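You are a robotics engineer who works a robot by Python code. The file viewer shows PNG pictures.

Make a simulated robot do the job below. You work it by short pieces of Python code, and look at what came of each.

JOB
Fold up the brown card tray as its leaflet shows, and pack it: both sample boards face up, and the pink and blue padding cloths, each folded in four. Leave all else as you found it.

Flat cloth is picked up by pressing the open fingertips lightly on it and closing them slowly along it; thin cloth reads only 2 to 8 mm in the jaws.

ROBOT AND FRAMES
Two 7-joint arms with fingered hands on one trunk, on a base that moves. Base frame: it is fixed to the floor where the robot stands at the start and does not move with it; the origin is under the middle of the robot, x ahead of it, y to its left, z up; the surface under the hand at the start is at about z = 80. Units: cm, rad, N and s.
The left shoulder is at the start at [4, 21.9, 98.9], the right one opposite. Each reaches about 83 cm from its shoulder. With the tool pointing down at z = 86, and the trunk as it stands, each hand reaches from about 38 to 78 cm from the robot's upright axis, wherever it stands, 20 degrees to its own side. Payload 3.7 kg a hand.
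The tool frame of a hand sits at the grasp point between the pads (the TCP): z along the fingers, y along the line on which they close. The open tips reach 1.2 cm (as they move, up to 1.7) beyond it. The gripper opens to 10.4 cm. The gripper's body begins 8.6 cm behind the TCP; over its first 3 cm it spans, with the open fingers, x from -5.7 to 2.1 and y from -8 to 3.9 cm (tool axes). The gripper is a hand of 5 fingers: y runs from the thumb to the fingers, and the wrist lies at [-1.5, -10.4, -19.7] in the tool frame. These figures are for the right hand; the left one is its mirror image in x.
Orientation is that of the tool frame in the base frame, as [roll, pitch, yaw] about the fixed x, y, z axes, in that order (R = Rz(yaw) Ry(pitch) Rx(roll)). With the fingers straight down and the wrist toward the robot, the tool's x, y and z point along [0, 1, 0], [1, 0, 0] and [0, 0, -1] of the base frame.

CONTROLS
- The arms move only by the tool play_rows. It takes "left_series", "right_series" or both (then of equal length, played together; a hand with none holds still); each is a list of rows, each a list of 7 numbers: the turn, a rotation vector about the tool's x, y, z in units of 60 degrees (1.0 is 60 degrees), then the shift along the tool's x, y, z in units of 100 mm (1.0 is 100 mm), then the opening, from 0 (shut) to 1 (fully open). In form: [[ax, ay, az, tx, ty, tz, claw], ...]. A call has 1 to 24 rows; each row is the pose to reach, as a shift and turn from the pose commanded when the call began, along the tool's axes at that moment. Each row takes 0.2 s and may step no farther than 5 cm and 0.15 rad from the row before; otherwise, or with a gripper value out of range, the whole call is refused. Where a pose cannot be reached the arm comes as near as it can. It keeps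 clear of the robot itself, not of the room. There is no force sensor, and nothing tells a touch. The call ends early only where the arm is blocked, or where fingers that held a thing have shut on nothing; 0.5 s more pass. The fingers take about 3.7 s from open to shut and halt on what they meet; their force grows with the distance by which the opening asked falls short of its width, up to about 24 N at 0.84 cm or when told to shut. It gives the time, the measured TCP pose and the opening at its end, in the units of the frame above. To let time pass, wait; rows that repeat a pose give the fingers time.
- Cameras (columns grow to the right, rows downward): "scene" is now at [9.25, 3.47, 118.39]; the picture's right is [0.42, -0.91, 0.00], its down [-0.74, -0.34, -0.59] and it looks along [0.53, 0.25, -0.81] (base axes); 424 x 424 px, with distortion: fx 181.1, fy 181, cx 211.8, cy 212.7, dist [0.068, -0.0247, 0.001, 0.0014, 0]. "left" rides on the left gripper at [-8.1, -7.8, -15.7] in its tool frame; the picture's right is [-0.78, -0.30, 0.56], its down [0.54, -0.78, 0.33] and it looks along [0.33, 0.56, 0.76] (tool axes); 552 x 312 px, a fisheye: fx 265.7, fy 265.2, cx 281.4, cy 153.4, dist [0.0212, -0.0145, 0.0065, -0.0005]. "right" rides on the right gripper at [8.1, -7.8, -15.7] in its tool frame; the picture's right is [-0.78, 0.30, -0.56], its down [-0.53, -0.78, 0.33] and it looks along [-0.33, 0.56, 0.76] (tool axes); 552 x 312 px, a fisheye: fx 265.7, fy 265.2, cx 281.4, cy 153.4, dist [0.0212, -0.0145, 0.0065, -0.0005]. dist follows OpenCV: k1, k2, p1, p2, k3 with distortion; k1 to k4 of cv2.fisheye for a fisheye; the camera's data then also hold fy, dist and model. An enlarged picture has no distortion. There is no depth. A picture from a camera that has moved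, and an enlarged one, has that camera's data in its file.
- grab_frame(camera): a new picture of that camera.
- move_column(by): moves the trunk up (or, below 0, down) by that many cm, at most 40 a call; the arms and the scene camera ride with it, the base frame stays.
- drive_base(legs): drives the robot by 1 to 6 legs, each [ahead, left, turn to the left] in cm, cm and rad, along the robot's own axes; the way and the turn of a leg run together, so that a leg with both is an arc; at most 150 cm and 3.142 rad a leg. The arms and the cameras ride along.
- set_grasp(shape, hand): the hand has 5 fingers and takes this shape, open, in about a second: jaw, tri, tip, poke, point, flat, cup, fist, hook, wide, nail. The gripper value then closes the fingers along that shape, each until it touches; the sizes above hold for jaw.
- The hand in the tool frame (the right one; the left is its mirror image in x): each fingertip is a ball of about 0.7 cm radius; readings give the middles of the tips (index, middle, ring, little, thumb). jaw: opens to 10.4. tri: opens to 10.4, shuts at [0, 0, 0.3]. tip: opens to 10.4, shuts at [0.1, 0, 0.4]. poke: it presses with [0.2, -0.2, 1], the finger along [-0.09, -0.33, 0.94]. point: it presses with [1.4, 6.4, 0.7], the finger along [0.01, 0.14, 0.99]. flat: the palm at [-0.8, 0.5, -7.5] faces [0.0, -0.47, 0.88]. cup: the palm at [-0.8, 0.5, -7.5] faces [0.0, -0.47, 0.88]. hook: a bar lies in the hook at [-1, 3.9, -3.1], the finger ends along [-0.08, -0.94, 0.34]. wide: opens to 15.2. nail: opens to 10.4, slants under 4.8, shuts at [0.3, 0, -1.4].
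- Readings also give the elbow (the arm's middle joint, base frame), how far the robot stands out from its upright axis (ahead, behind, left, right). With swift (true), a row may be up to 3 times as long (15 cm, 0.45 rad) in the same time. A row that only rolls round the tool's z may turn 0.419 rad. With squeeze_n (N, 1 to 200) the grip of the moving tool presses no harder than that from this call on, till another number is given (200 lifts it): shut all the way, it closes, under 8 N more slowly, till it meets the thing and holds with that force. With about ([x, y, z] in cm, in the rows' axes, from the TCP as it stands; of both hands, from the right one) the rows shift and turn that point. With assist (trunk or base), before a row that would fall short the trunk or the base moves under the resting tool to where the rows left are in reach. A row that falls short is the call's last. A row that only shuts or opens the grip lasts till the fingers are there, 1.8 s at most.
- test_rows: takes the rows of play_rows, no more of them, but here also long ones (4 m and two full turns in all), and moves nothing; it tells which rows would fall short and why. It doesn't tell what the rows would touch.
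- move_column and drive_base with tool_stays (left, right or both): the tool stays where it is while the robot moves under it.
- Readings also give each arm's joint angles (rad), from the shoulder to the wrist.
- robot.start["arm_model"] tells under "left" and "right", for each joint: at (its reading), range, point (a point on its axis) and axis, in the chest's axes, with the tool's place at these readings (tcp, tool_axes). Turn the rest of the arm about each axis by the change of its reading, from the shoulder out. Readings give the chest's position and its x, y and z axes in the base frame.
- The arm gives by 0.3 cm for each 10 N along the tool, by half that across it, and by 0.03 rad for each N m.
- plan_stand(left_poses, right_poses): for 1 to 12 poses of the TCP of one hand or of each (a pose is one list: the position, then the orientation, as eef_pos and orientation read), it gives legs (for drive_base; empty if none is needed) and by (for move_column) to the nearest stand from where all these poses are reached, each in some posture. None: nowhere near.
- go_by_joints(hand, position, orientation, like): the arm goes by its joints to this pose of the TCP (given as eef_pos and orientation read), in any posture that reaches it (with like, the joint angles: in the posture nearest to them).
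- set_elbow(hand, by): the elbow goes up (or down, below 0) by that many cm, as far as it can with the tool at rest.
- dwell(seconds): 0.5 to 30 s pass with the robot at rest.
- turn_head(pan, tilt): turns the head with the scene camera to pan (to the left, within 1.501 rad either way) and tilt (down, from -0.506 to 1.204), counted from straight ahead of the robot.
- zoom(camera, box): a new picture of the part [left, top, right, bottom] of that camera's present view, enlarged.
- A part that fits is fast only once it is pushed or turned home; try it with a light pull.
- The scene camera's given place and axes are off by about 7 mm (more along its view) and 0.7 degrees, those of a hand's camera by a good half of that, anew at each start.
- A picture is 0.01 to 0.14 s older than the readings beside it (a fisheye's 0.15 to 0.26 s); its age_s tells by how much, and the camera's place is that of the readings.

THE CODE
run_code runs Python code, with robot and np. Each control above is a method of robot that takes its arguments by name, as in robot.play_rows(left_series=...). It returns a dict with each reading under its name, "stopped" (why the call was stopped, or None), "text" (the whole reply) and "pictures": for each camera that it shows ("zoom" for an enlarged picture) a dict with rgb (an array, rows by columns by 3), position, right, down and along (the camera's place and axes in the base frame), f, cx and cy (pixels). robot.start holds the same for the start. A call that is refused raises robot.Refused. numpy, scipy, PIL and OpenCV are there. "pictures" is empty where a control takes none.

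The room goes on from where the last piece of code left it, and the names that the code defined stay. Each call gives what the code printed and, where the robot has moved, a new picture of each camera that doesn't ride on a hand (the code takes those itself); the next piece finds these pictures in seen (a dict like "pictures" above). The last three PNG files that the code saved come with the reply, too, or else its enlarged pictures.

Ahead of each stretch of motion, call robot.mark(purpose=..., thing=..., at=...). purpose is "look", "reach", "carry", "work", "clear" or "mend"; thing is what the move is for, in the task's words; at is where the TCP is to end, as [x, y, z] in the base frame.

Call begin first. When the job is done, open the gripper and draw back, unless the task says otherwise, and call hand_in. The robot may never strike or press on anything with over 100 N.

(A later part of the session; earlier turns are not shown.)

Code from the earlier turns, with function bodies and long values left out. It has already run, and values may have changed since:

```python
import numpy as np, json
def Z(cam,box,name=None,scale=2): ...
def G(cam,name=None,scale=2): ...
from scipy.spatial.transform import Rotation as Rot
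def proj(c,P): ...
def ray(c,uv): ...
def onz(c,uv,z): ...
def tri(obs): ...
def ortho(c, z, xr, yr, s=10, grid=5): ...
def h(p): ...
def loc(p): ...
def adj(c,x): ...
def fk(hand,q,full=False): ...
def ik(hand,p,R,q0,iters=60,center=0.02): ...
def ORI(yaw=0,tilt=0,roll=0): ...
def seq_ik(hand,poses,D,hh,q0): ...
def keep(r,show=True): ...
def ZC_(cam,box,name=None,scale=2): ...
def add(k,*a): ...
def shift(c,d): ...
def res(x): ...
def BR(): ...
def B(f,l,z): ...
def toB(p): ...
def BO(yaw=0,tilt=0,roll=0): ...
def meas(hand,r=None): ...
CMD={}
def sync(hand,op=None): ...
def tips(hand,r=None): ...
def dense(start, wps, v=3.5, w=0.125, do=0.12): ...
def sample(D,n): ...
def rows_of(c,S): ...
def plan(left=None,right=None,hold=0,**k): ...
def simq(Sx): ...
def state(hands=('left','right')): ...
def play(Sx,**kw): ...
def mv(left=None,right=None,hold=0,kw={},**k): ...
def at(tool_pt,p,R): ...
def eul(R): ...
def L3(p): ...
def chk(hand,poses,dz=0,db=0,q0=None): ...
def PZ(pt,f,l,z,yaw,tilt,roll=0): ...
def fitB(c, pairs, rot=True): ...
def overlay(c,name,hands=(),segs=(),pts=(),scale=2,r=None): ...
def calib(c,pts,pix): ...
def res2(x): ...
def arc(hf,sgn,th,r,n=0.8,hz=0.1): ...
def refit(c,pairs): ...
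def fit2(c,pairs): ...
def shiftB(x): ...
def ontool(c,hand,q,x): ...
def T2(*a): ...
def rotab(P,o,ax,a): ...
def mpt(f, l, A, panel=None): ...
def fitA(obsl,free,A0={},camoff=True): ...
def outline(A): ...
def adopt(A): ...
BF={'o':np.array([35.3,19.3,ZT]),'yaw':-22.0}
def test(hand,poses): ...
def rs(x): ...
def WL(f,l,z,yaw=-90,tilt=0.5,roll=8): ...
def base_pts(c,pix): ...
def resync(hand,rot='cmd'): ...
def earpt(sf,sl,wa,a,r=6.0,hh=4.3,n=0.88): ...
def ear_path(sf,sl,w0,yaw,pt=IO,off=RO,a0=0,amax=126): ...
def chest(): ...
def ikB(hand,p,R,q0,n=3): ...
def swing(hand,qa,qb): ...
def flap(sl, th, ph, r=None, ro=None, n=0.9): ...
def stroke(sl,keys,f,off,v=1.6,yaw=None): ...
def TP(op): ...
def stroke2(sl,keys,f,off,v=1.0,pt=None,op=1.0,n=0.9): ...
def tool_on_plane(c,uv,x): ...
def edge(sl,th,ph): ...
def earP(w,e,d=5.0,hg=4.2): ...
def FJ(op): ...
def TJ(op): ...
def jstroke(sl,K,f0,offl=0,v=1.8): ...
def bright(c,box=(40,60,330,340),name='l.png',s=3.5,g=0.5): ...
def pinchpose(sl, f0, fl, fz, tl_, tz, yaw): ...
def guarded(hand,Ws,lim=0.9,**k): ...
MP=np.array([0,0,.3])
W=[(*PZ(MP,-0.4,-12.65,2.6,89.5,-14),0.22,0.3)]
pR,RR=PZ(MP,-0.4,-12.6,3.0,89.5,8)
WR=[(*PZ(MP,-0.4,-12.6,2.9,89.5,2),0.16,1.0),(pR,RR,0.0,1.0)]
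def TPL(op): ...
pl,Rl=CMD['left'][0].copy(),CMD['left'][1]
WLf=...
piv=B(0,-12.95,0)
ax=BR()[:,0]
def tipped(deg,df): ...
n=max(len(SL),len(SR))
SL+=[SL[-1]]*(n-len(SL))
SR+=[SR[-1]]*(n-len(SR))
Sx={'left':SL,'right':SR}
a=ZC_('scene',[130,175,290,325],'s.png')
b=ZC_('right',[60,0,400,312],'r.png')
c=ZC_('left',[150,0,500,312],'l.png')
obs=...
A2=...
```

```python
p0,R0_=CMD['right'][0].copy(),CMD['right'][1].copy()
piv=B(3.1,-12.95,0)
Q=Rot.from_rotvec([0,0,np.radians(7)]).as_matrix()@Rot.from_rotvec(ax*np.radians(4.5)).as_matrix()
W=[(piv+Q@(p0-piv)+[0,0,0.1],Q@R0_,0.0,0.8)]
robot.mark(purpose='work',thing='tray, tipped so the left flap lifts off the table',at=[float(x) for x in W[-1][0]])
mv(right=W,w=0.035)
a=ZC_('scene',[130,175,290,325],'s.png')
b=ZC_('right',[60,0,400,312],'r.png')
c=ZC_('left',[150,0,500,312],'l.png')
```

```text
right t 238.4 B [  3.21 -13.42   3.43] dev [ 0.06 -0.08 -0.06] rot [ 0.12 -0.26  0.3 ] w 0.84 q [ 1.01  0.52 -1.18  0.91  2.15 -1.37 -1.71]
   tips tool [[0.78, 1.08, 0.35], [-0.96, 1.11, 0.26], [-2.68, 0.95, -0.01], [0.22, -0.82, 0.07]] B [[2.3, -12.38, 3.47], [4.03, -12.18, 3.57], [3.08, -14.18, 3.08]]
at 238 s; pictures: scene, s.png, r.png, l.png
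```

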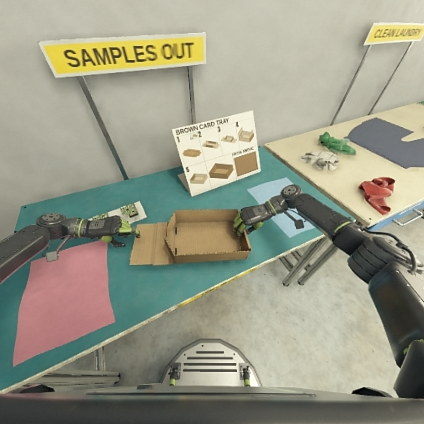

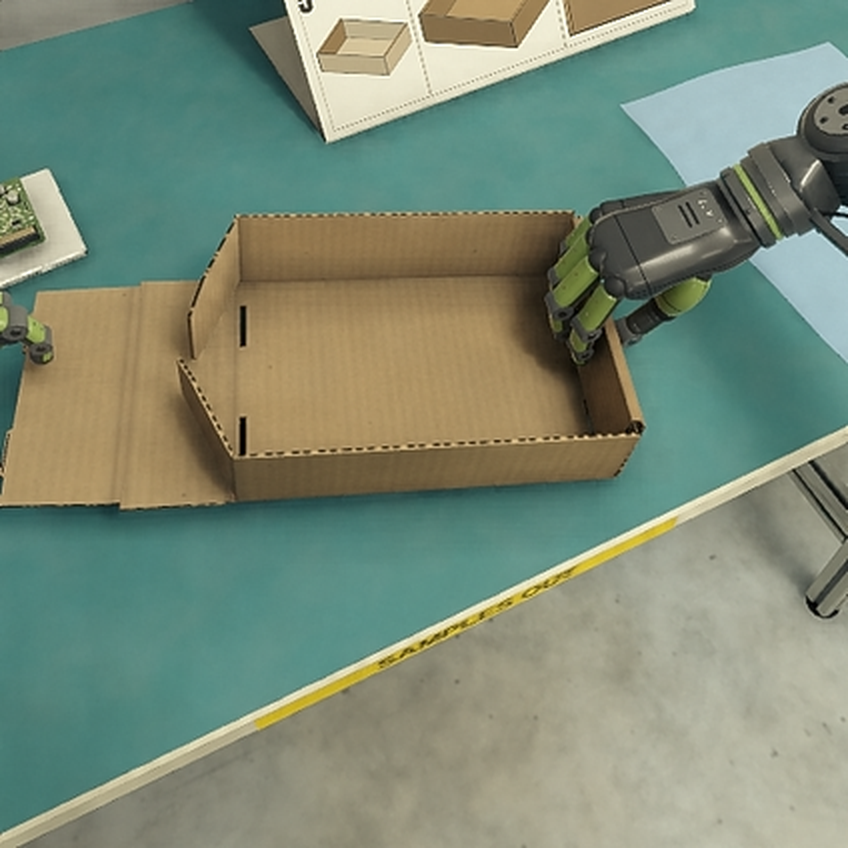

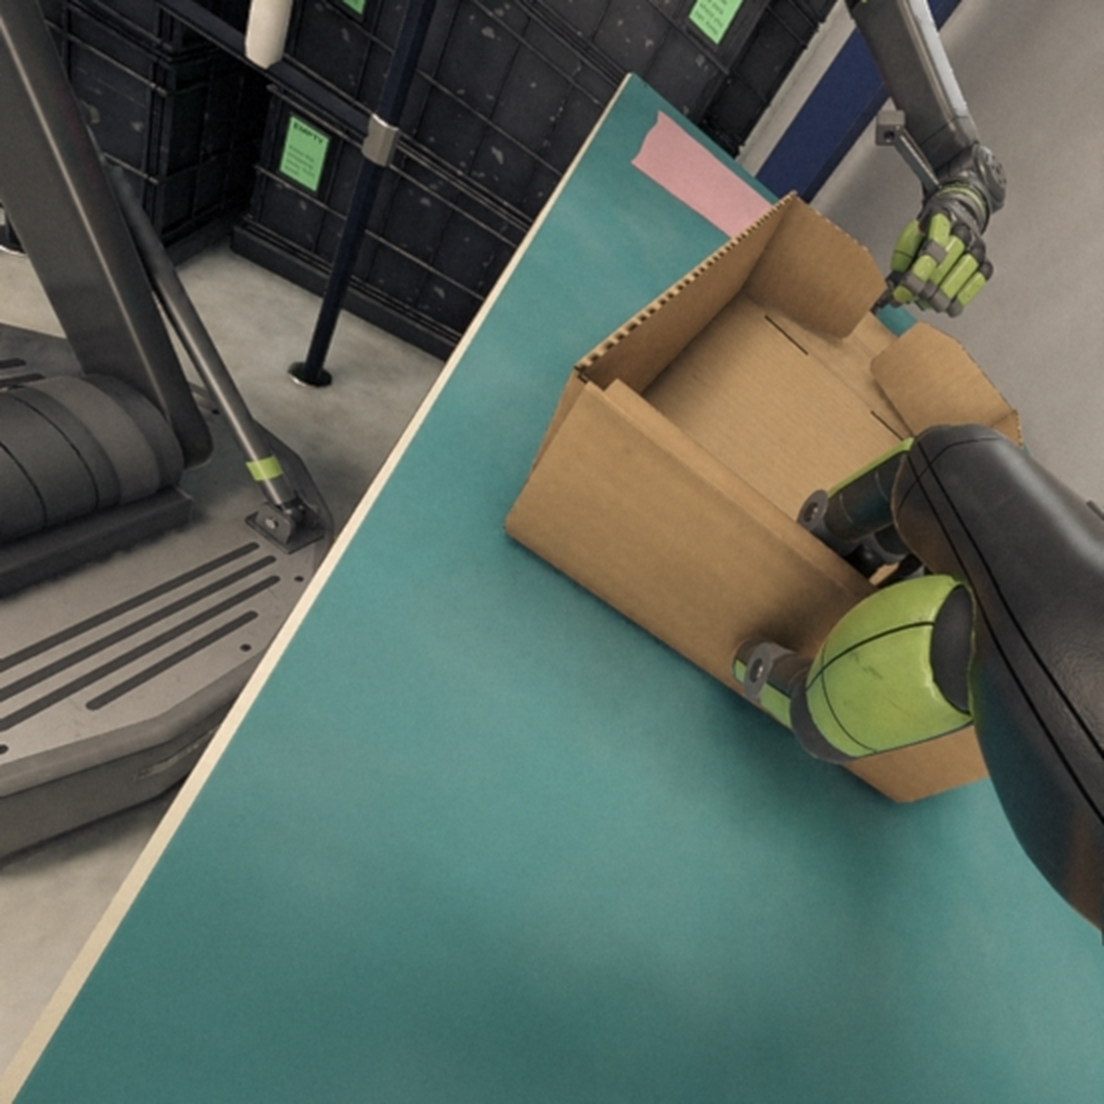

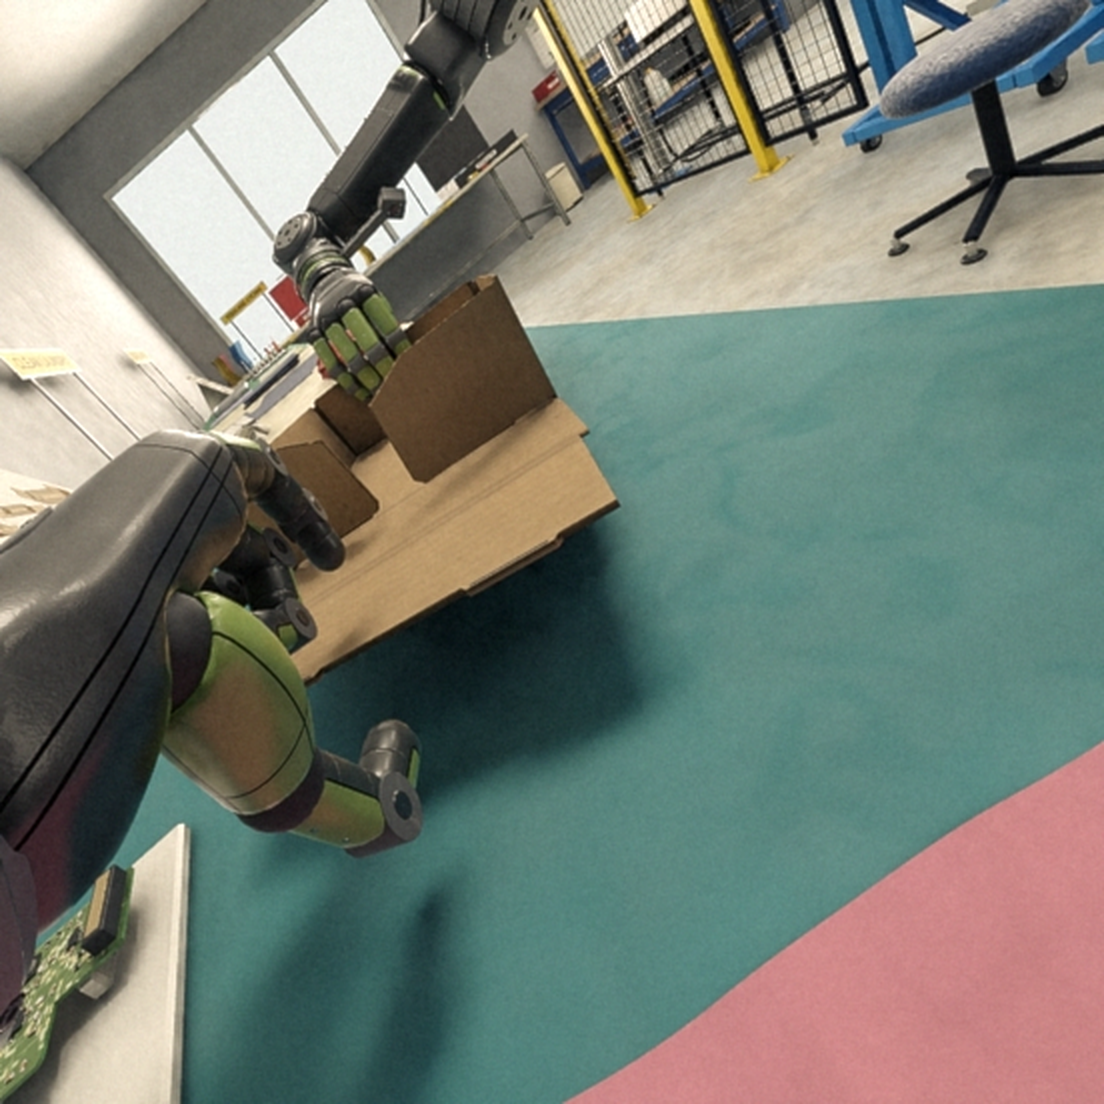

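```python
obs=[((-15.65,12.55,'wall'),a,(234,457)),((15.65,12.55,'wall'),a,(237,215)),((15.65,-12.55,'wall'),a,(574,212)),((8.3,26.83,'end'),a,(38,293)),((-9.05,19.69,'end'),a,(120,509)),((9.05,19.69,'end'),a,(141,282)),((-9.05,-12.81,'end'),a,(615,477)),((-9.05,-19.69,'end'),a,(644,430)),((9,12.55,'base'),a,(241,281)),((-13.9,20.95,'ear'),a,(179,362)),
((-15.65,12.55,'wall'),b,(793,192)),((-15.65,-12.55,'wall'),b,(576,367)),((-9.05,-12.81,'end'),b,(505,528)),((9.05,-12.81,'end'),b,(903,803)),((-9,12.55,'base'),b,(742,290)),((15.65,12.55,'wall'),b,(1016,411)),((-13.9,20.95,'ear'),b,(886,287)),((13.9,20.95,'ear'),b,(871,363)),
((-8.3,26.83,'end'),c,(619,503)),((-9.05,19.69,'end'),c,(588,431)),((-9,12.55,'base'),c,(556,397)),((-15.65,12.55,'wall'),c,(496,276)),((-13.9,20.95,'ear'),c,(369,403))]
A2=fitA(obs,['f','l','z','yaw','roll','pitch','wN','wF','oL','eLN','eLF'],dict(A2,f=3.2,yaw=0,roll=7,z=1.6))
print([toB(mpt(f_,l_,A2,p_)).round(2) for f_,l_,p_ in[(0,26.83,'end'),(0,12.8,'base'),(0,-12.8,'base')]])
print({k:[np.round(j['range'],2).tolist() for j in robot.start['arm_model'][k]['joints']] if isinstance(robot.start['arm_model'][k],dict) and 'joints' in robot.start['arm_model'][k] else str(robot.start['arm_model'][k])[:600] for k in ('left',)})
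```

```text
{'f': 3.48, 'l': -0.12, 'z': 1.6, 'yaw': 0.29, 'roll': 6.53, 'wN': 84.53, 'wF': 87.75, 'oR': 90.0, 'iR': 180.0, 'eRN': 90.0, 'eRF': 90.0, 'eLN': 65.64, 'eLF': 111.69, 'oL': 0.13, 'pitch': -0.04} rms 2.9 off [[-0.09, -0.07, -0.0], [0.05, 0.02, 0.07], [0.03, 0.05, -0.07]]
[array([ 3.34, 26.51,  4.84]), array([ 3.41, 12.58,  3.21]), array([  3.54, -12.85,   0.3 ])]
{'left': "{'at': [1.49103, 1.29469, -0.78819, 1.8949, 1.4186, -1.70623, 0.51086], 'range': [[-1.15192, 2.96706], [-0.40143, 2.56563], [-2.56563, 2.56563], [0.03491, 2.51327], [-2.86234, 2.86234], [-2.00713, 2.00713], [-3.00197, 3.00197]], 'point': [[3.85, 14.9, 0.09], [3.85, 21.75, 0.1], [6.43, 30.91, -0.09], [13.94, 51.88, 0.77], [20.64, 48.99, 6.97], [32.79, 39.22, 19.36], [36.09, 39.26, 14.95]], 'axis': [[0.0, -1.0, -0.0016], [0.0782, -0.0016, 0.9969], [-0.2719, -0.9621, 0.0198], [0.6209, -0.1911, -0.7602], [-0.6103, 0.4907, -0.6219], [-0.392, -0.8693, -0.3012], [-0.5996, -0.0069, 0.8002]], 'slides':"}
at 238 s; pictures: none, as the robot has not moved
```

```python
AT=adopt(dict(f=3.48,l=-0.05,yaw=0.29)); print(BF)
TL55=np.array([-0.03,-3.66,-0.78])
WLf=[(*PZ(TL55,0,28.3,3.3,-88,31),0.55,1.6),(*PZ(TL55,0,25.3,3.3,-88,30),0.55,1.6)]
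robot.mark(purpose='reach',thing='left end flap of the tray',at=[float(x) for x in WLf[-1][0]])
mv(left=WLf)
ax=BR()[:,0]; p0,R0_=CMD['right'][0].copy(),CMD['right'][1].copy(); piv=B(0,-12.95,0)
Q=Rot.from_rotvec(ax*np.radians(-9)).as_matrix()
W=[(piv+Q@(p0-piv)-[0,0,0.2],Q@R0_,0.0,0.8)]
robot.mark(purpose='work',thing='tray, lowered onto the table',at=[float(x) for x in W[-1][0]])
mv(right=W,w=0.05)
keep(robot.set_grasp(shape='jaw',hand='right')); CMD['right'][2]=1.0
W=[(*PZ(FJ(1),-0.6,-5.2,2.0,88,-2),1.0,1.6),(*PZ(FJ(1),-0.6,-5.1,0.35,87,-6),1.0,0.6)]
robot.mark(purpose='work',thing='tray floor, held down',at=[float(x) for x in W[-1][0]])
mv(right=W)
a=ZC_('scene',[130,175,290,325],'s.png')
b=ZC_('right',[60,0,400,312],'r.png')
c=ZC_('left',[150,0,500,312],'l.png')
```

```text
{'o': array([37.73, 18.79, 79.72]), 'yaw': -16.176472698544945}
left t 239.7 B [ 0.18 21.74  4.43] dev [ 0.03 -0.   -0.02] rot [-0.13  0.34 -0.15] w 5.68 q [ 0.7   0.95 -0.99  1.28  2.42 -1.08 -1.7 ]
   tips tool [[0.0, 3.6, -0.68], [0.94, -0.43, -4.69], [2.64, -0.64, -5.46], [-0.03, -3.66, -0.78]] B [[0.29, 18.97, 6.82], [1.06, 24.49, 8.27], [0.03, 25.29, 3.27]]
right t 241.0 B [ -0.4  -12.86   3.24] dev [ 0.   -0.13 -0.06] rot [ 0.06 -0.21  0.44] w 0.84 q [ 1.06  0.53 -1.25  1.02  2.03 -1.29 -1.55]
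   tips tool [[0.15, 0.97, 0.21], [-1.09, 0.96, 0.24], [-2.76, 0.8, -0.1], [-0.15, -0.89, 0.26]] B [[-0.66, -11.89, 3.22], [0.57, -11.76, 3.17], [-0.16, -13.66, 2.81]]
right t 243.5 B [ -0.8  -10.92   1.91] dev [0.11 0.   0.57] rot [ 0.84 -0.56  0.12] w 9.51 q [ 1.15  0.55 -1.45  1.3   1.74 -1.05 -1.07]
   tips tool [[0.71, 5.8, 0.33], [-1.01, 5.78, 0.24], [-2.7, 5.92, -0.03], [-0.08, -5.86, 0.23]] B [[-1.21, -5.14, 1.06], [0.51, -5.24, 1.16], [-1.01, -16.77, 2.21]]
at 246 s; pictures: scene, s.png, r.png, l.png
```

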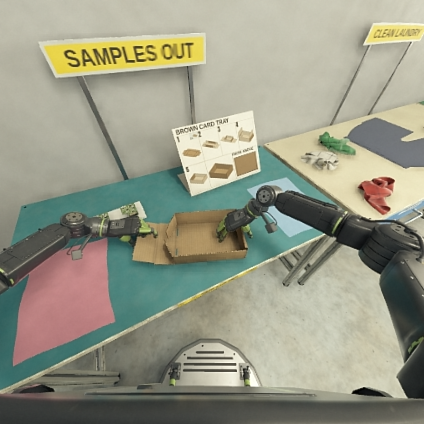

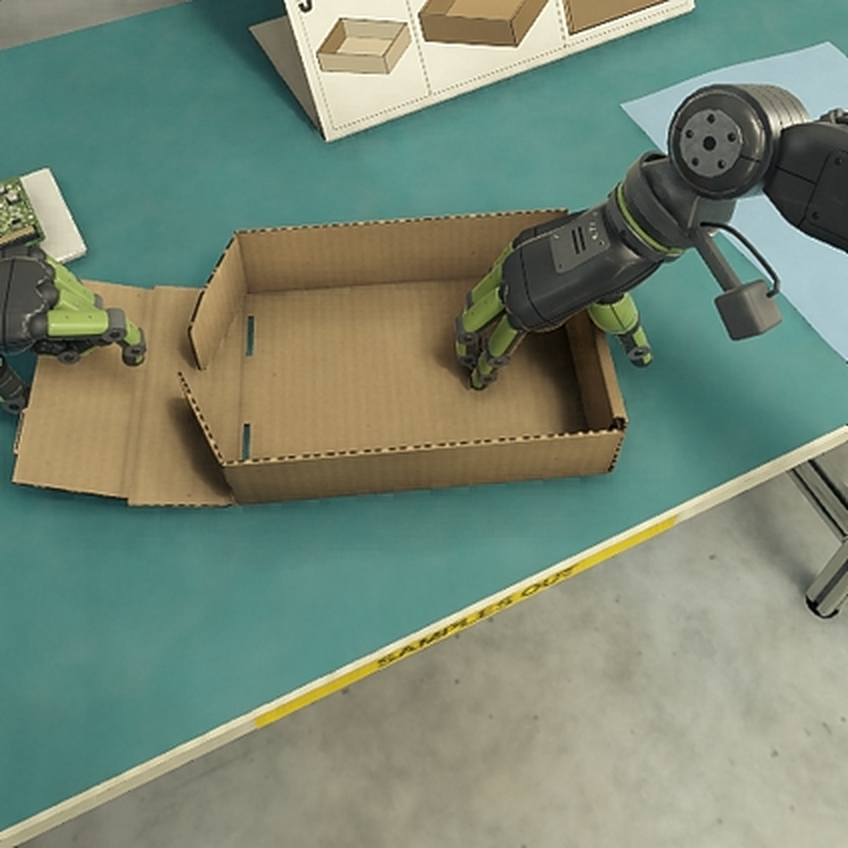

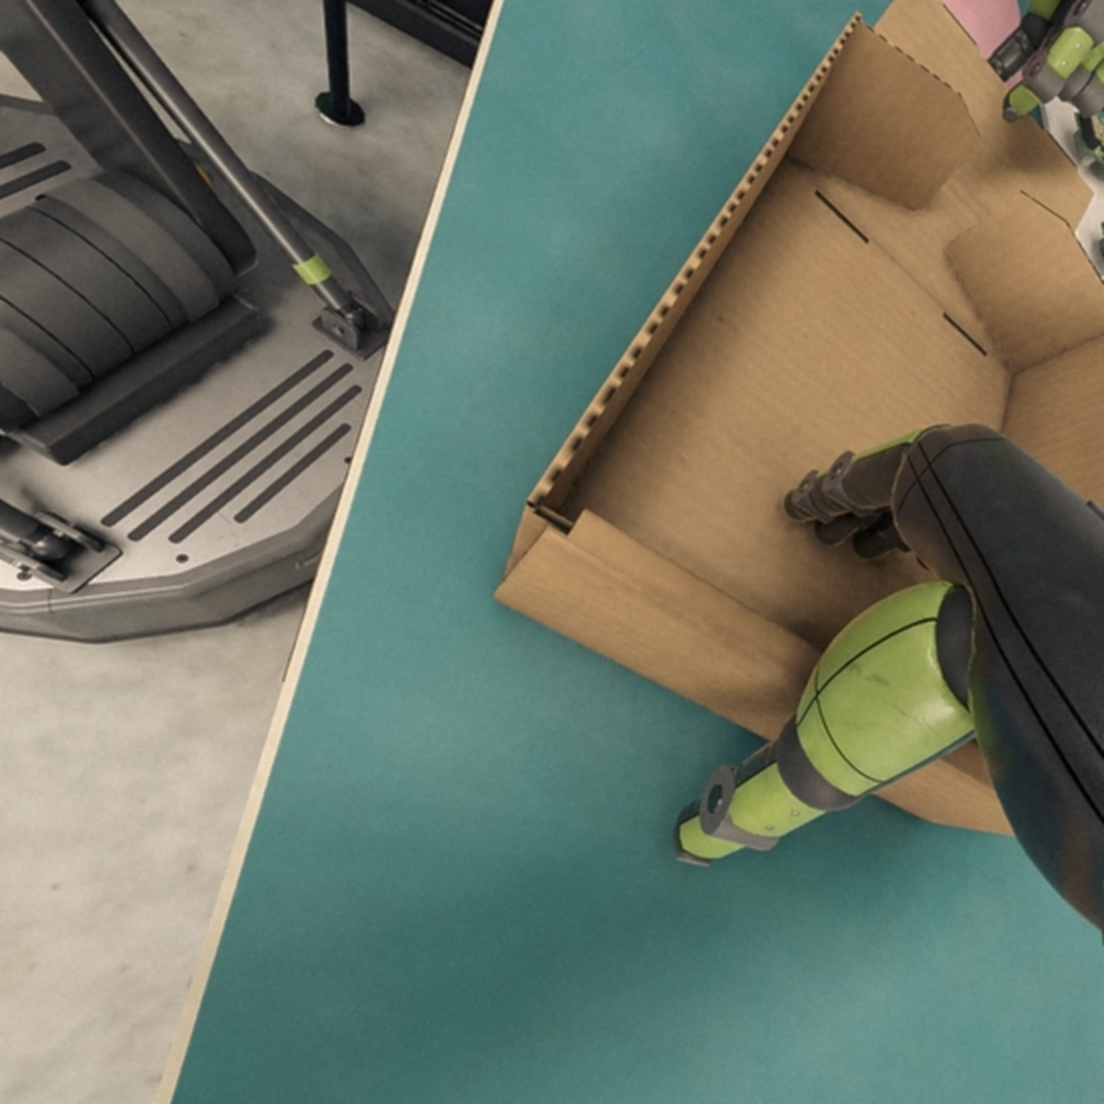

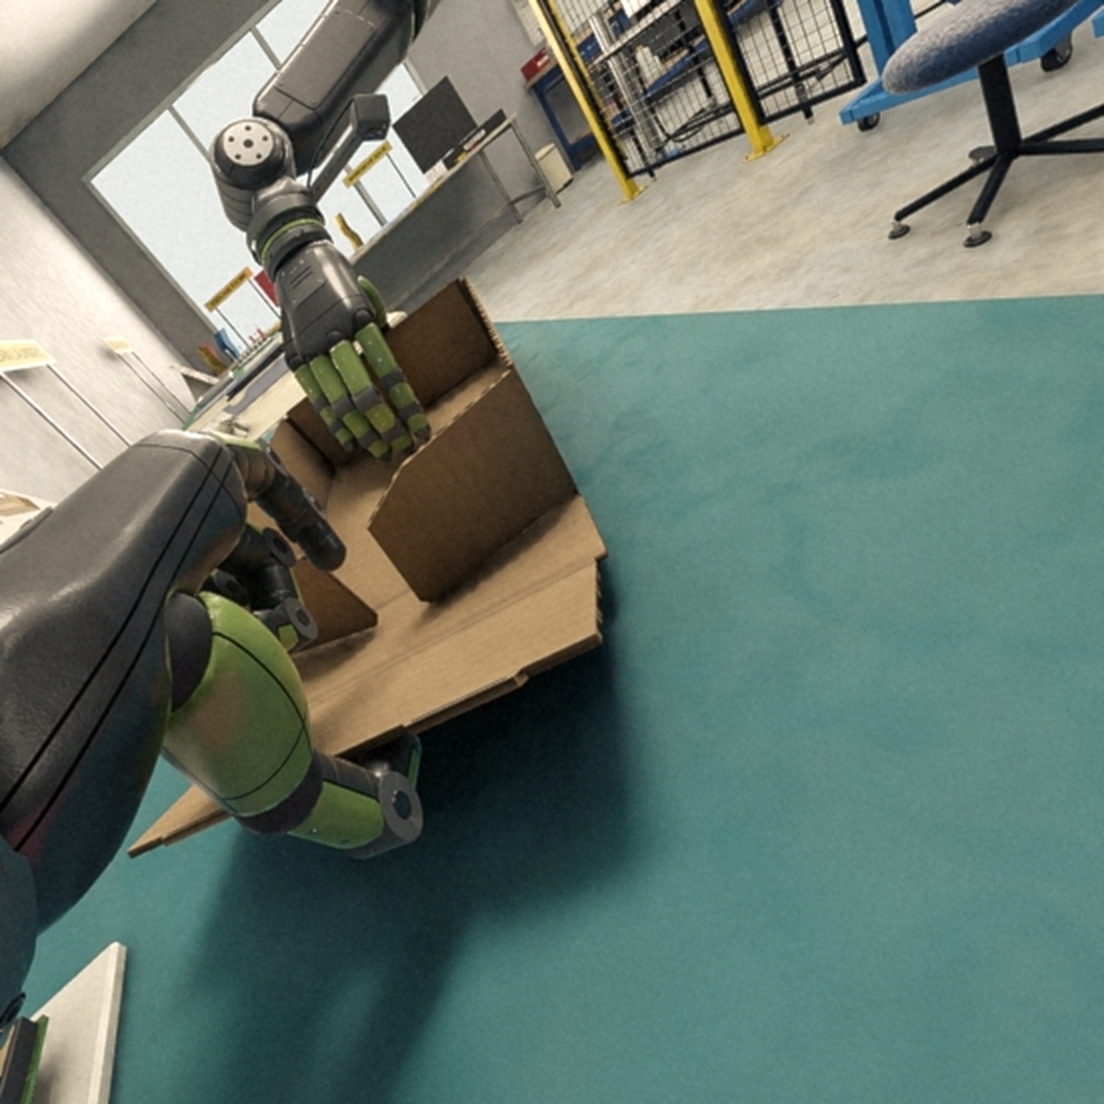

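```python
obs=[((-15.65,12.55,'wall'),a,(222,464)),((15.65,12.55,'wall'),a,(236,231)),((15.65,-12.55,'wall'),a,(566,210)),((-8.3,26.83,'end'),a,(13,482)),((-9.05,19.69,'end'),a,(128,504)),((9.05,19.69,'end'),a,(154,286)),((-9.05,-12.81,'end'),a,(610,472)),((9,12.55,'base'),a,(246,294)),((-13.9,20.95,'ear'),a,(179,374)),((13.9,20.95,'ear'),a,(188,329)),((9.25,20.55,'ear'),a,(203,368)),
((-15.65,12.55,'wall'),b,(858,13)),((-15.65,-12.55,'wall'),b,(528,502)),((-9.05,-12.81,'end'),b,(495,595)),((-9,12.55,'base'),b,(789,156)),((9,12.55,'base'),b,(1012,374)),((-9.25,20.55,'ear'),b,(918,209)),
((-8.3,26.83,'end'),c,(601,638)),((8.3,26.83,'end'),c,(129,854)),((-9.05,19.69,'end'),c,(606,553)),((-9,12.55,'base'),c,(578,492)),((-15.65,12.55,'wall'),c,(511,366)),((-13.9,20.95,'ear'),c,(369,528)),((9.25,20.55,'ear'),c,(376,624)),((-9.25,20.55,'ear'),c,(436,601))]
A2=fitA(obs,['f','l','z','yaw','roll','wN','wF','oL','iL','eLN','eLF'],dict(AT,wN=85,wF=86,oR=90,iR=180,eRN=90,eRF=90,eLN=65,eLF=68,oL=12,iL=10))
print([toB(mpt(f_,l_,A2,p_)).round(2) for f_,l_,p_ in[(0,26.83,'end'),(0,19.69,'end'),(0,12.8,'base'),(0,-12.8,'base'),(-9.25,20.55,'ear'),(9.25,20.55,'ear')]])
```

```text
{'wN': 84.74, 'wF': 84.15, 'oR': 90.0, 'iR': 180.0, 'eRN': 90.0, 'eRF': 90.0, 'eLN': 65.69, 'eLF': 69.62, 'oL': 14.2, 'iL': 11.32, 'f': 0.83, 'l': -0.09, 'z': -0.29, 'yaw': -1.74, 'roll': 0.08} rms 1.12 off [[-0.09, -0.03, -0.01], [-0.0, -0.06, 0.1], [0.1, 0.1, -0.08]]
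[array([ 1.61, 25.84,  4.61]), array([ 1.42, 19.38,  1.59]), array([ 1.21, 12.7 , -0.11]), array([  0.44, -12.89,  -0.15]), array([-0.46, 15.8 ,  0.81]), array([ 2.85, 15.19,  0.9 ])]
at 246 s; pictures: none, as the robot has not moved
```

```python
AT=adopt(dict(A2))
tl=toB(CMD['left'][0]+CMD['left'][1]@TL55); print(tl)
WLf=[(*PZ(TL55,-1.3,24.9,4.6,-87,30),0.55,1.0),(*PZ(TL55,-1.3,23.9,6.2,-87,30),0.55,1.0)]
robot.mark(purpose='work',thing='left end wall of the tray',at=[float(x) for x in WLf[-1][0]])
mv(left=WLf); state(('right',))
a=ZC_('scene',[130,175,290,325],'s.png')
b=ZC_('right',[60,0,400,312],'r.png')
c=ZC_('left',[150,0,500,312],'l.png')
```

```text
[-1.59 25.36  3.3 ]
left t 247.3 B [-1.09 20.46  7.27] dev [-0.01  0.12 -0.08] rot [0.21 0.3  0.25] w 5.74 q [ 0.76  0.97 -1.03  1.36  2.42 -1.05 -1.61]
   tips tool [[0.0, 3.6, -0.68], [0.94, -0.43, -4.69], [2.64, -0.64, -5.46], [-0.02, -3.51, -0.82]] B [[-0.92, 17.68, 9.65], [-0.29, 23.21, 11.12], [-1.31, 23.91, 6.24]]
right t 247.3 B [ -1.2  -10.76   2.03] dev [0.2  0.12 0.69] rot [ 1.48 -0.72  0.07] w 9.69 q [ 1.15  0.55 -1.45  1.3   1.75 -1.05 -1.08]
   tips tool [[0.71, 5.8, 0.33], [-1.11, 6.08, 0.4], [-2.7, 5.92, -0.03], [-0.08, -5.86, 0.23]] B [[-1.78, -4.99, 1.24], [0.04, -4.75, 1.17], [-1.25, -16.62, 2.26]]
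at 250 s; pictures: scene, s.png, r.png, l.png
```

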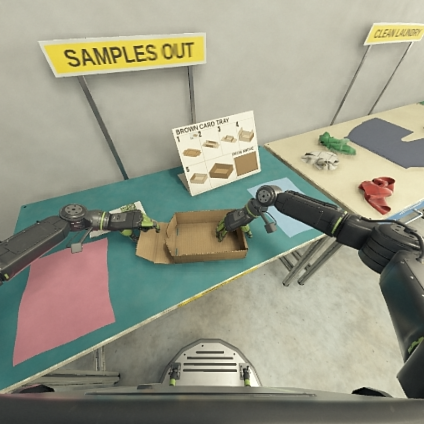

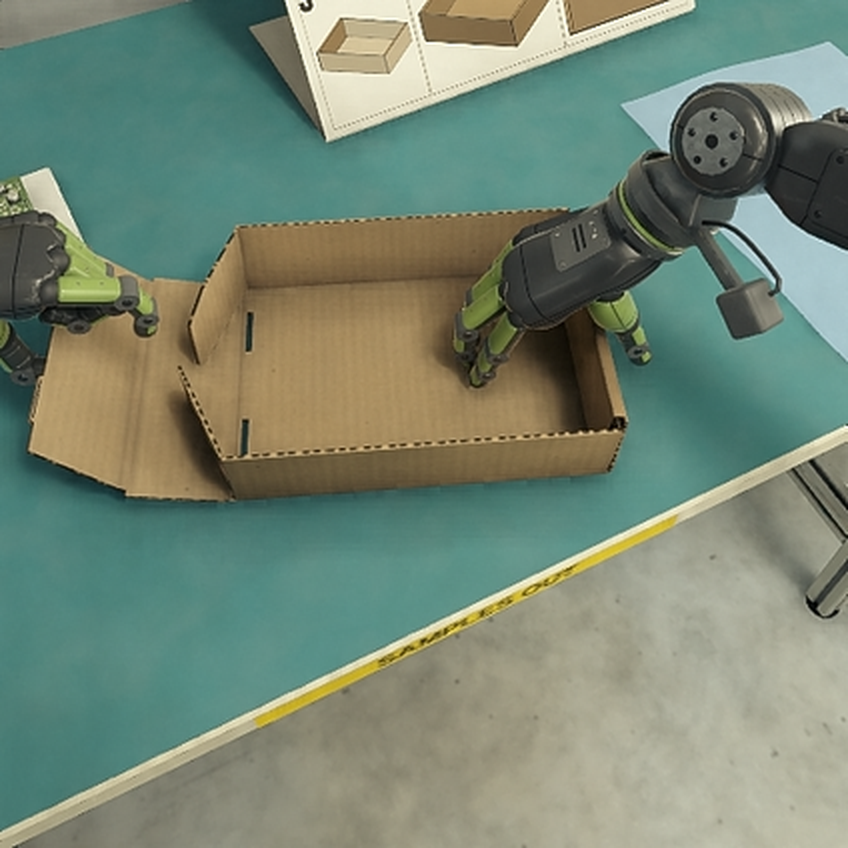

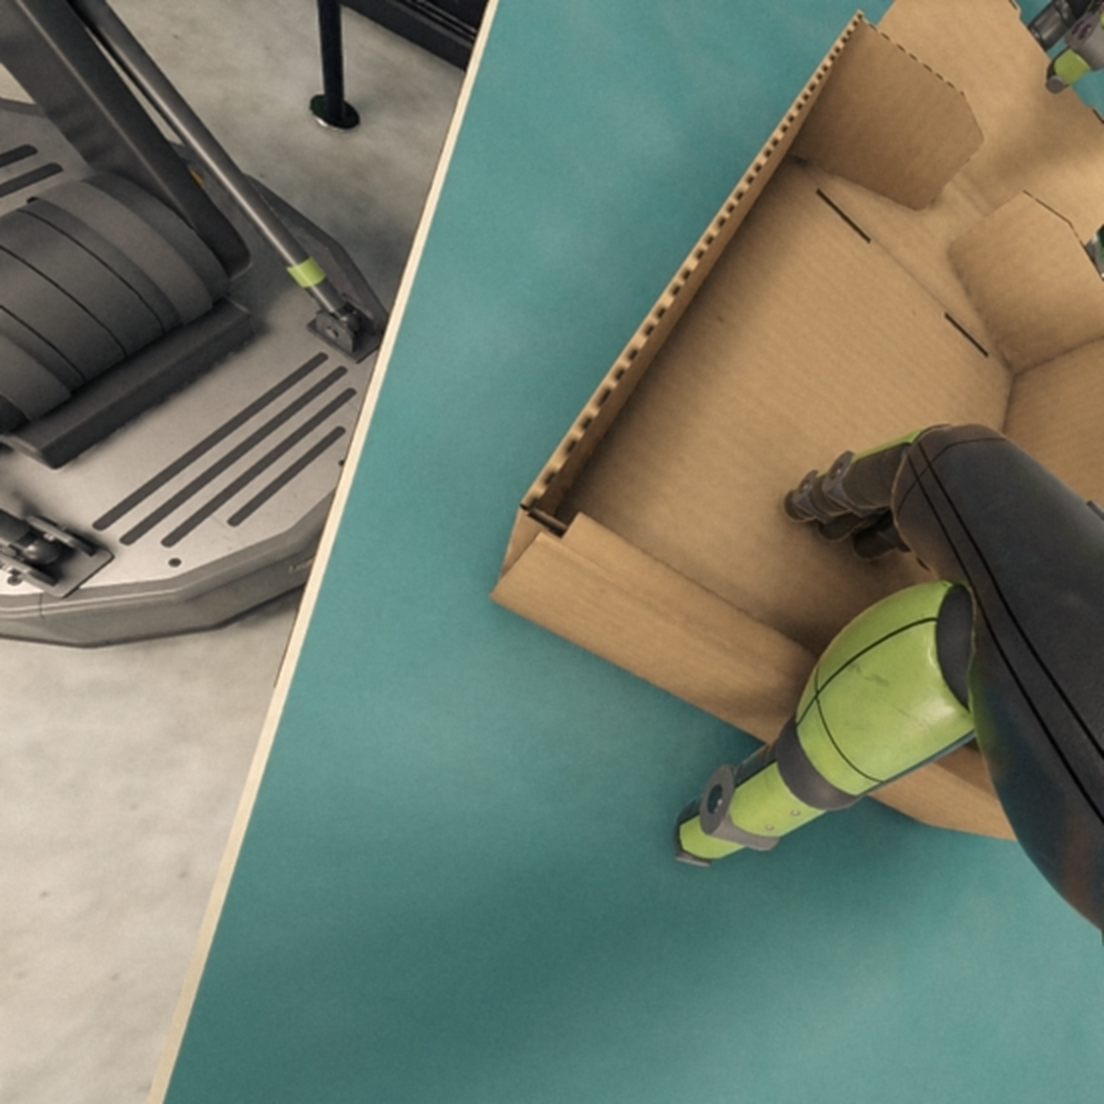

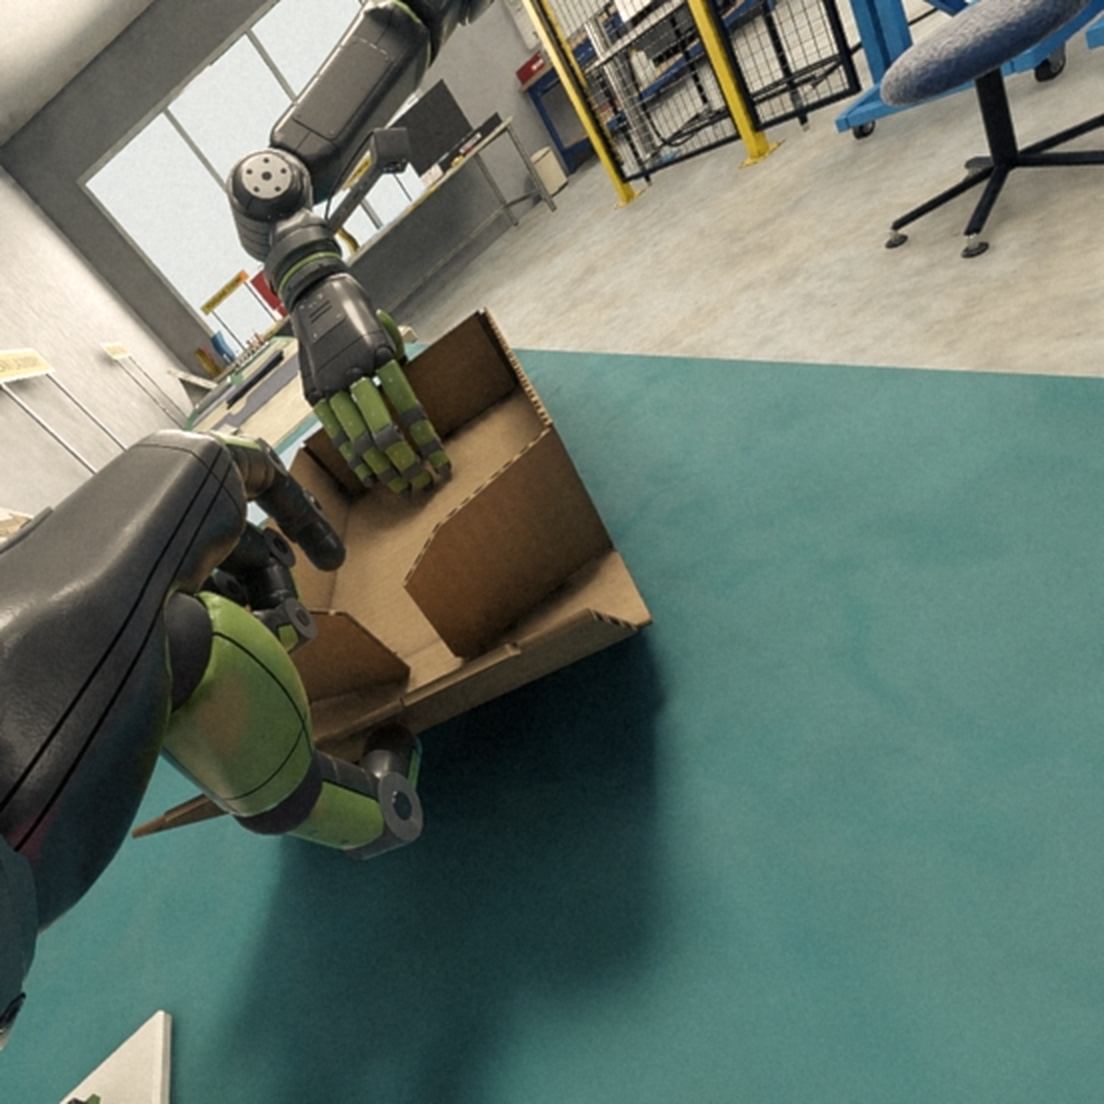

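```python
WLf=[]
for ph,tl in [(50,30),(70,28),(90,25),(106,22)]:
    l,z=flap(1,17,ph,5.3); WLf.append((*PZ(TL55,-1.0,l,z,-87,tl),0.55,1.5)); print(np.round([l,z],2))
robot.mark(purpose='work',thing='left roll crease of the tray',at=[float(x) for x in WLf[-1][0]])
guarded('left',[WLf],lim=0.8); state()
a=ZC_('scene',[130,175,290,325],'s.png')
b=ZC_('right',[160,0,400,200],'r.png')
c=ZC_('left',[150,0,500,312],'l.png')
```

```text
[22.78  7.14]
[20.97  7.94]
[19.01  8.08]
[17.49  7.72]
dev [0.05 0.12 0.03] w 5.71 tips [[-0.54, 10.84, 10.36], [0.1, 16.11, 12.6], [-0.95, 17.49, 7.86]]
left t 251.4 B [-0.72 13.93  8.4 ] dev [0.05 0.12 0.03] rot [0.3  0.19 0.36] w 5.71 q [ 0.93  0.9  -1.18  1.51  2.17 -0.89 -1.29]
   tips tool [[0.0, 3.6, -0.68], [0.94, -0.43, -4.69], [2.64, -0.64, -5.46], [-0.02, -3.51, -0.82]] B [[-0.54, 10.84, 10.36], [0.1, 16.11, 12.6], [-0.95, 17.49, 7.86]]
right t 251.4 B [ -1.2  -10.66   1.96] dev [0.2  0.21 0.62] rot [ 1.37 -0.72 -0.04] w 9.69 q [ 1.15  0.55 -1.45  1.29  1.74 -1.04 -1.07]
   tips tool [[0.71, 5.8, 0.33], [-1.11, 5.9, 0.38], [-2.7, 5.92, -0.03], [-0.08, -5.86, 0.23]] B [[-1.77, -4.89, 1.16], [0.05, -4.84, 1.12], [-1.26, -16.52, 2.2]]
at 254 s; pictures: scene, s.png, r.png, l.png
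```

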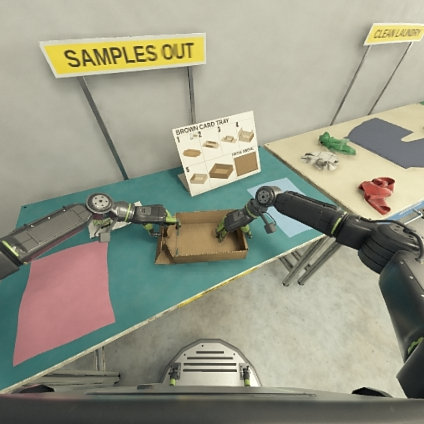

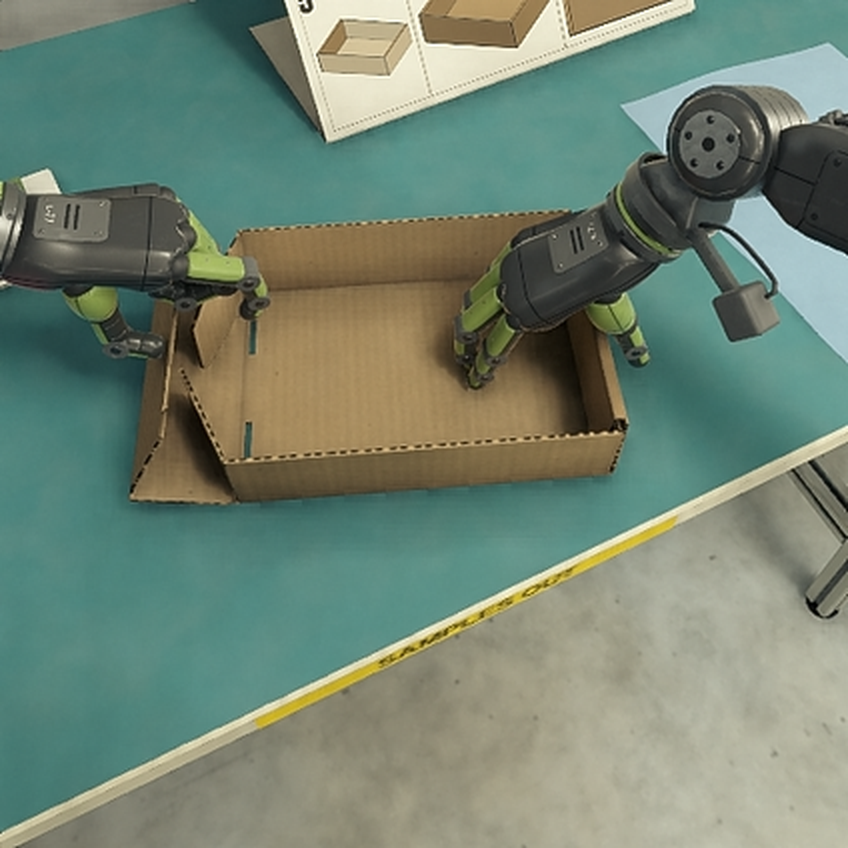

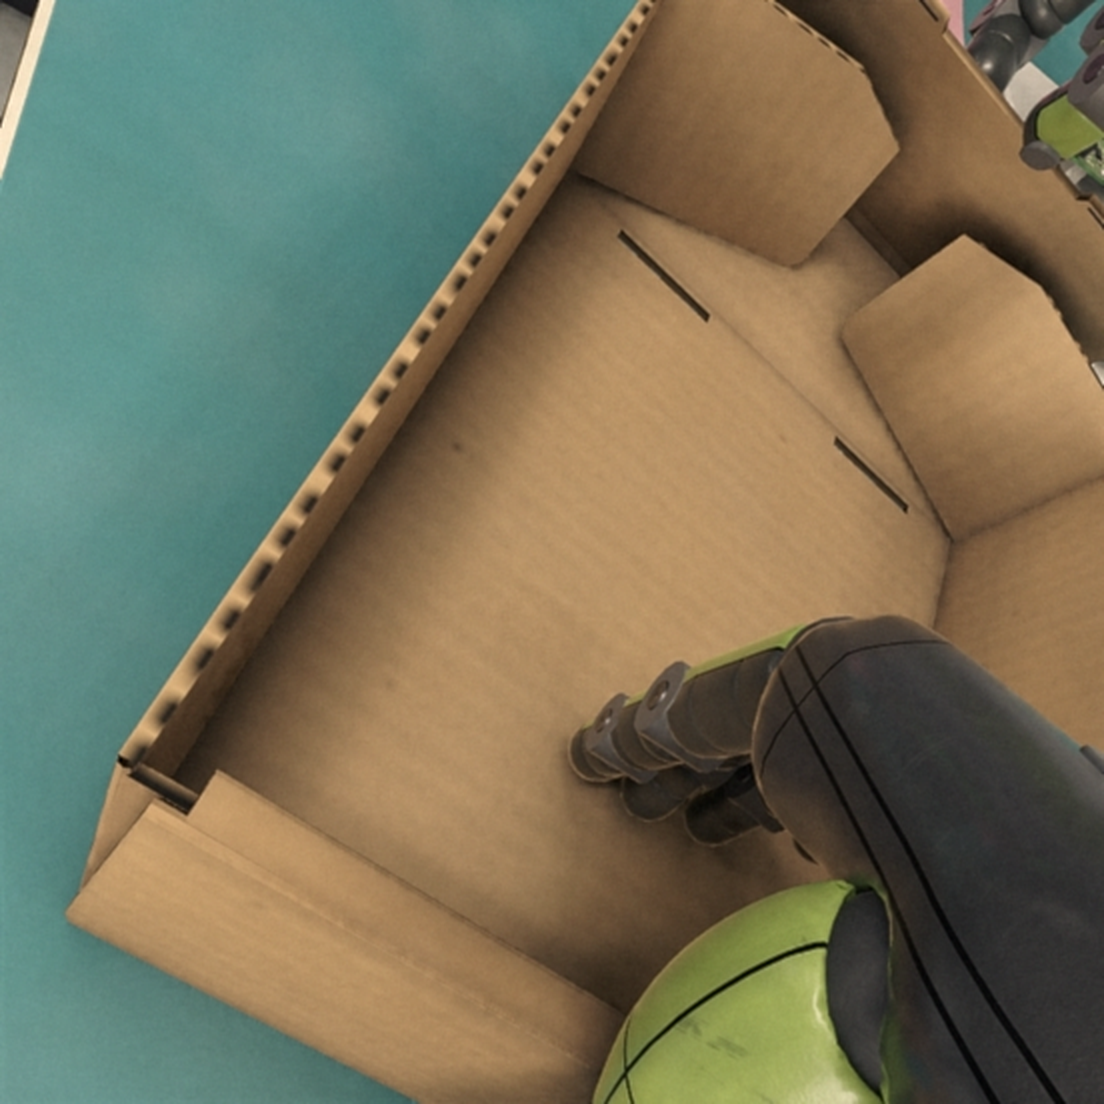

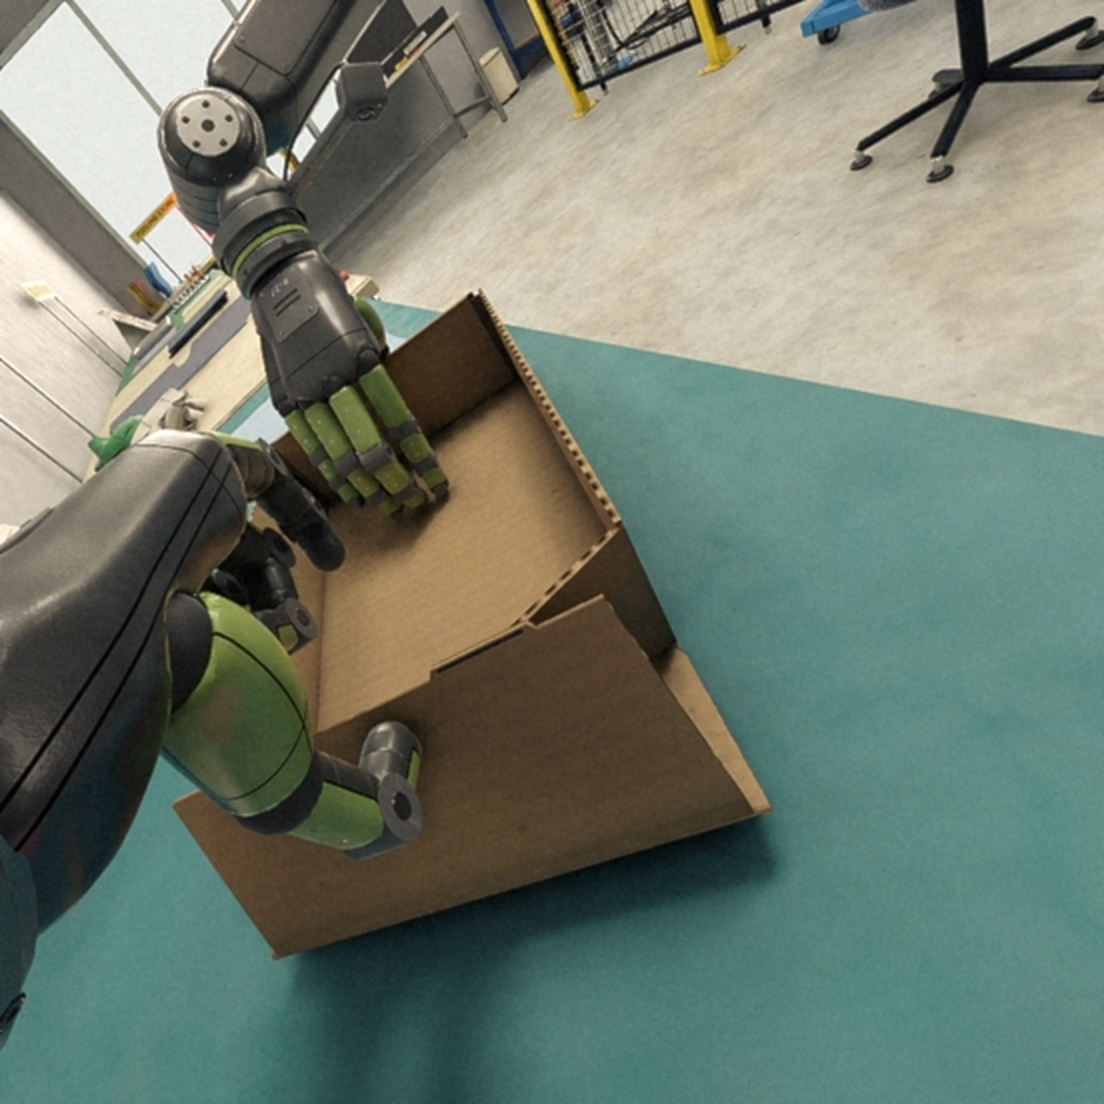

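```python
def earball(sf,e,d=5.2,z=5.0,n=0.95,w=84.5):
    nme='F' if sf>0 else 'N'; Aa={'w'+nme:w,'eL'+nme:e}
    P=toB(mpt(sf*13.4,12.55+d,Aa,'ear')); P2=toB(mpt(sf*13.4,12.55+d+0.01,Aa,'ear')); t=(P2-P)[:2]; t/=np.linalg.norm(t)
    nn=np.array([t[1],-t[0]])*(1 if sf>0 else -1)
    return np.r_[P[:2]+n*nn,z]
for sf in(-1,1): print([earball(sf,e).round(1).tolist() for e in(60,90,120,152)])
def TW(P,tl=28,v=2.2): return (*PZ(TL55,*P,-87,tl),0.55,v)
WLf=[TW((-1,20.0,8.3),25),TW((-1.2,21.8,8.6),27),TW((-1.8,21.3,9.6)),TW((-3.8,17.2,8.2)),TW(earball(-1,58,n=1.1))]
W2=[TW(earball(-1,e)) for e in(75,95,115,135,152)]
Sx=plan(left=WLf+W2); simq(Sx)
```

```text
[[-5.4, 16.0, 5.0], [-4.2, 13.5, 5.0], [-4.5, 10.8, 5.0], [-6.2, 8.4, 5.0]]
[[5.4, 16.0, 5.0], [4.2, 13.5, 5.0], [4.5, 10.8, 5.0], [6.2, 8.4, 5.0]]
left 11 min margin 0.58 at 1 [ 0.54  0.67 -0.81  1.66  1.79 -0.87 -1.12]
at 254 s; pictures: none, as the robot has not moved
```

```python
robot.mark(purpose='reach',thing='near left ear of the tray',at=[float(x) for x in WLf[-1][0]])
ok=guarded('left',[WLf],lim=0.6)
if ok:
    robot.mark(purpose='work',thing='near left ear of the tray',at=[float(x) for x in W2[-1][0]])
    ok=guarded('left',[W2],lim=0.6)
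    a=ZC_('scene',[130,175,290,325],'s.png')
if ok:
    W3=[TW(earball(-1,125,d=5.8)),TW(earball(-1,100,d=7.3)),TW((0.2,14.6,5.0)),TW((0.6,16.6,5.0))]
    robot.mark(purpose='reach',thing='far left ear of the tray',at=[float(x) for x in W3[-1][0]])
    guarded('left',[W3],lim=0.6)
b=ZC_('right',[160,0,400,200],'r.png')
c=ZC_('left',[150,0,500,312],'l.png')
```

```text
dev [-0.    0.02  0.02] w 5.71 tips [[-5.23, 9.8, 8.33], [-4.59, 15.28, 10.0], [-5.66, 16.34, 5.03]]
dev [0. 0. 0.] w 5.74 tips [[-5.76, 1.95, 8.31], [-5.12, 7.43, 9.98], [-6.09, 8.33, 5.08]]
dev [-0.03  0.03 -0.02] w 5.71 tips [[0.97, 10.18, 8.29], [1.61, 15.66, 9.95], [0.53, 16.56, 5.06]]
at 261 s; pictures: scene, s.png, r.png, l.png
```

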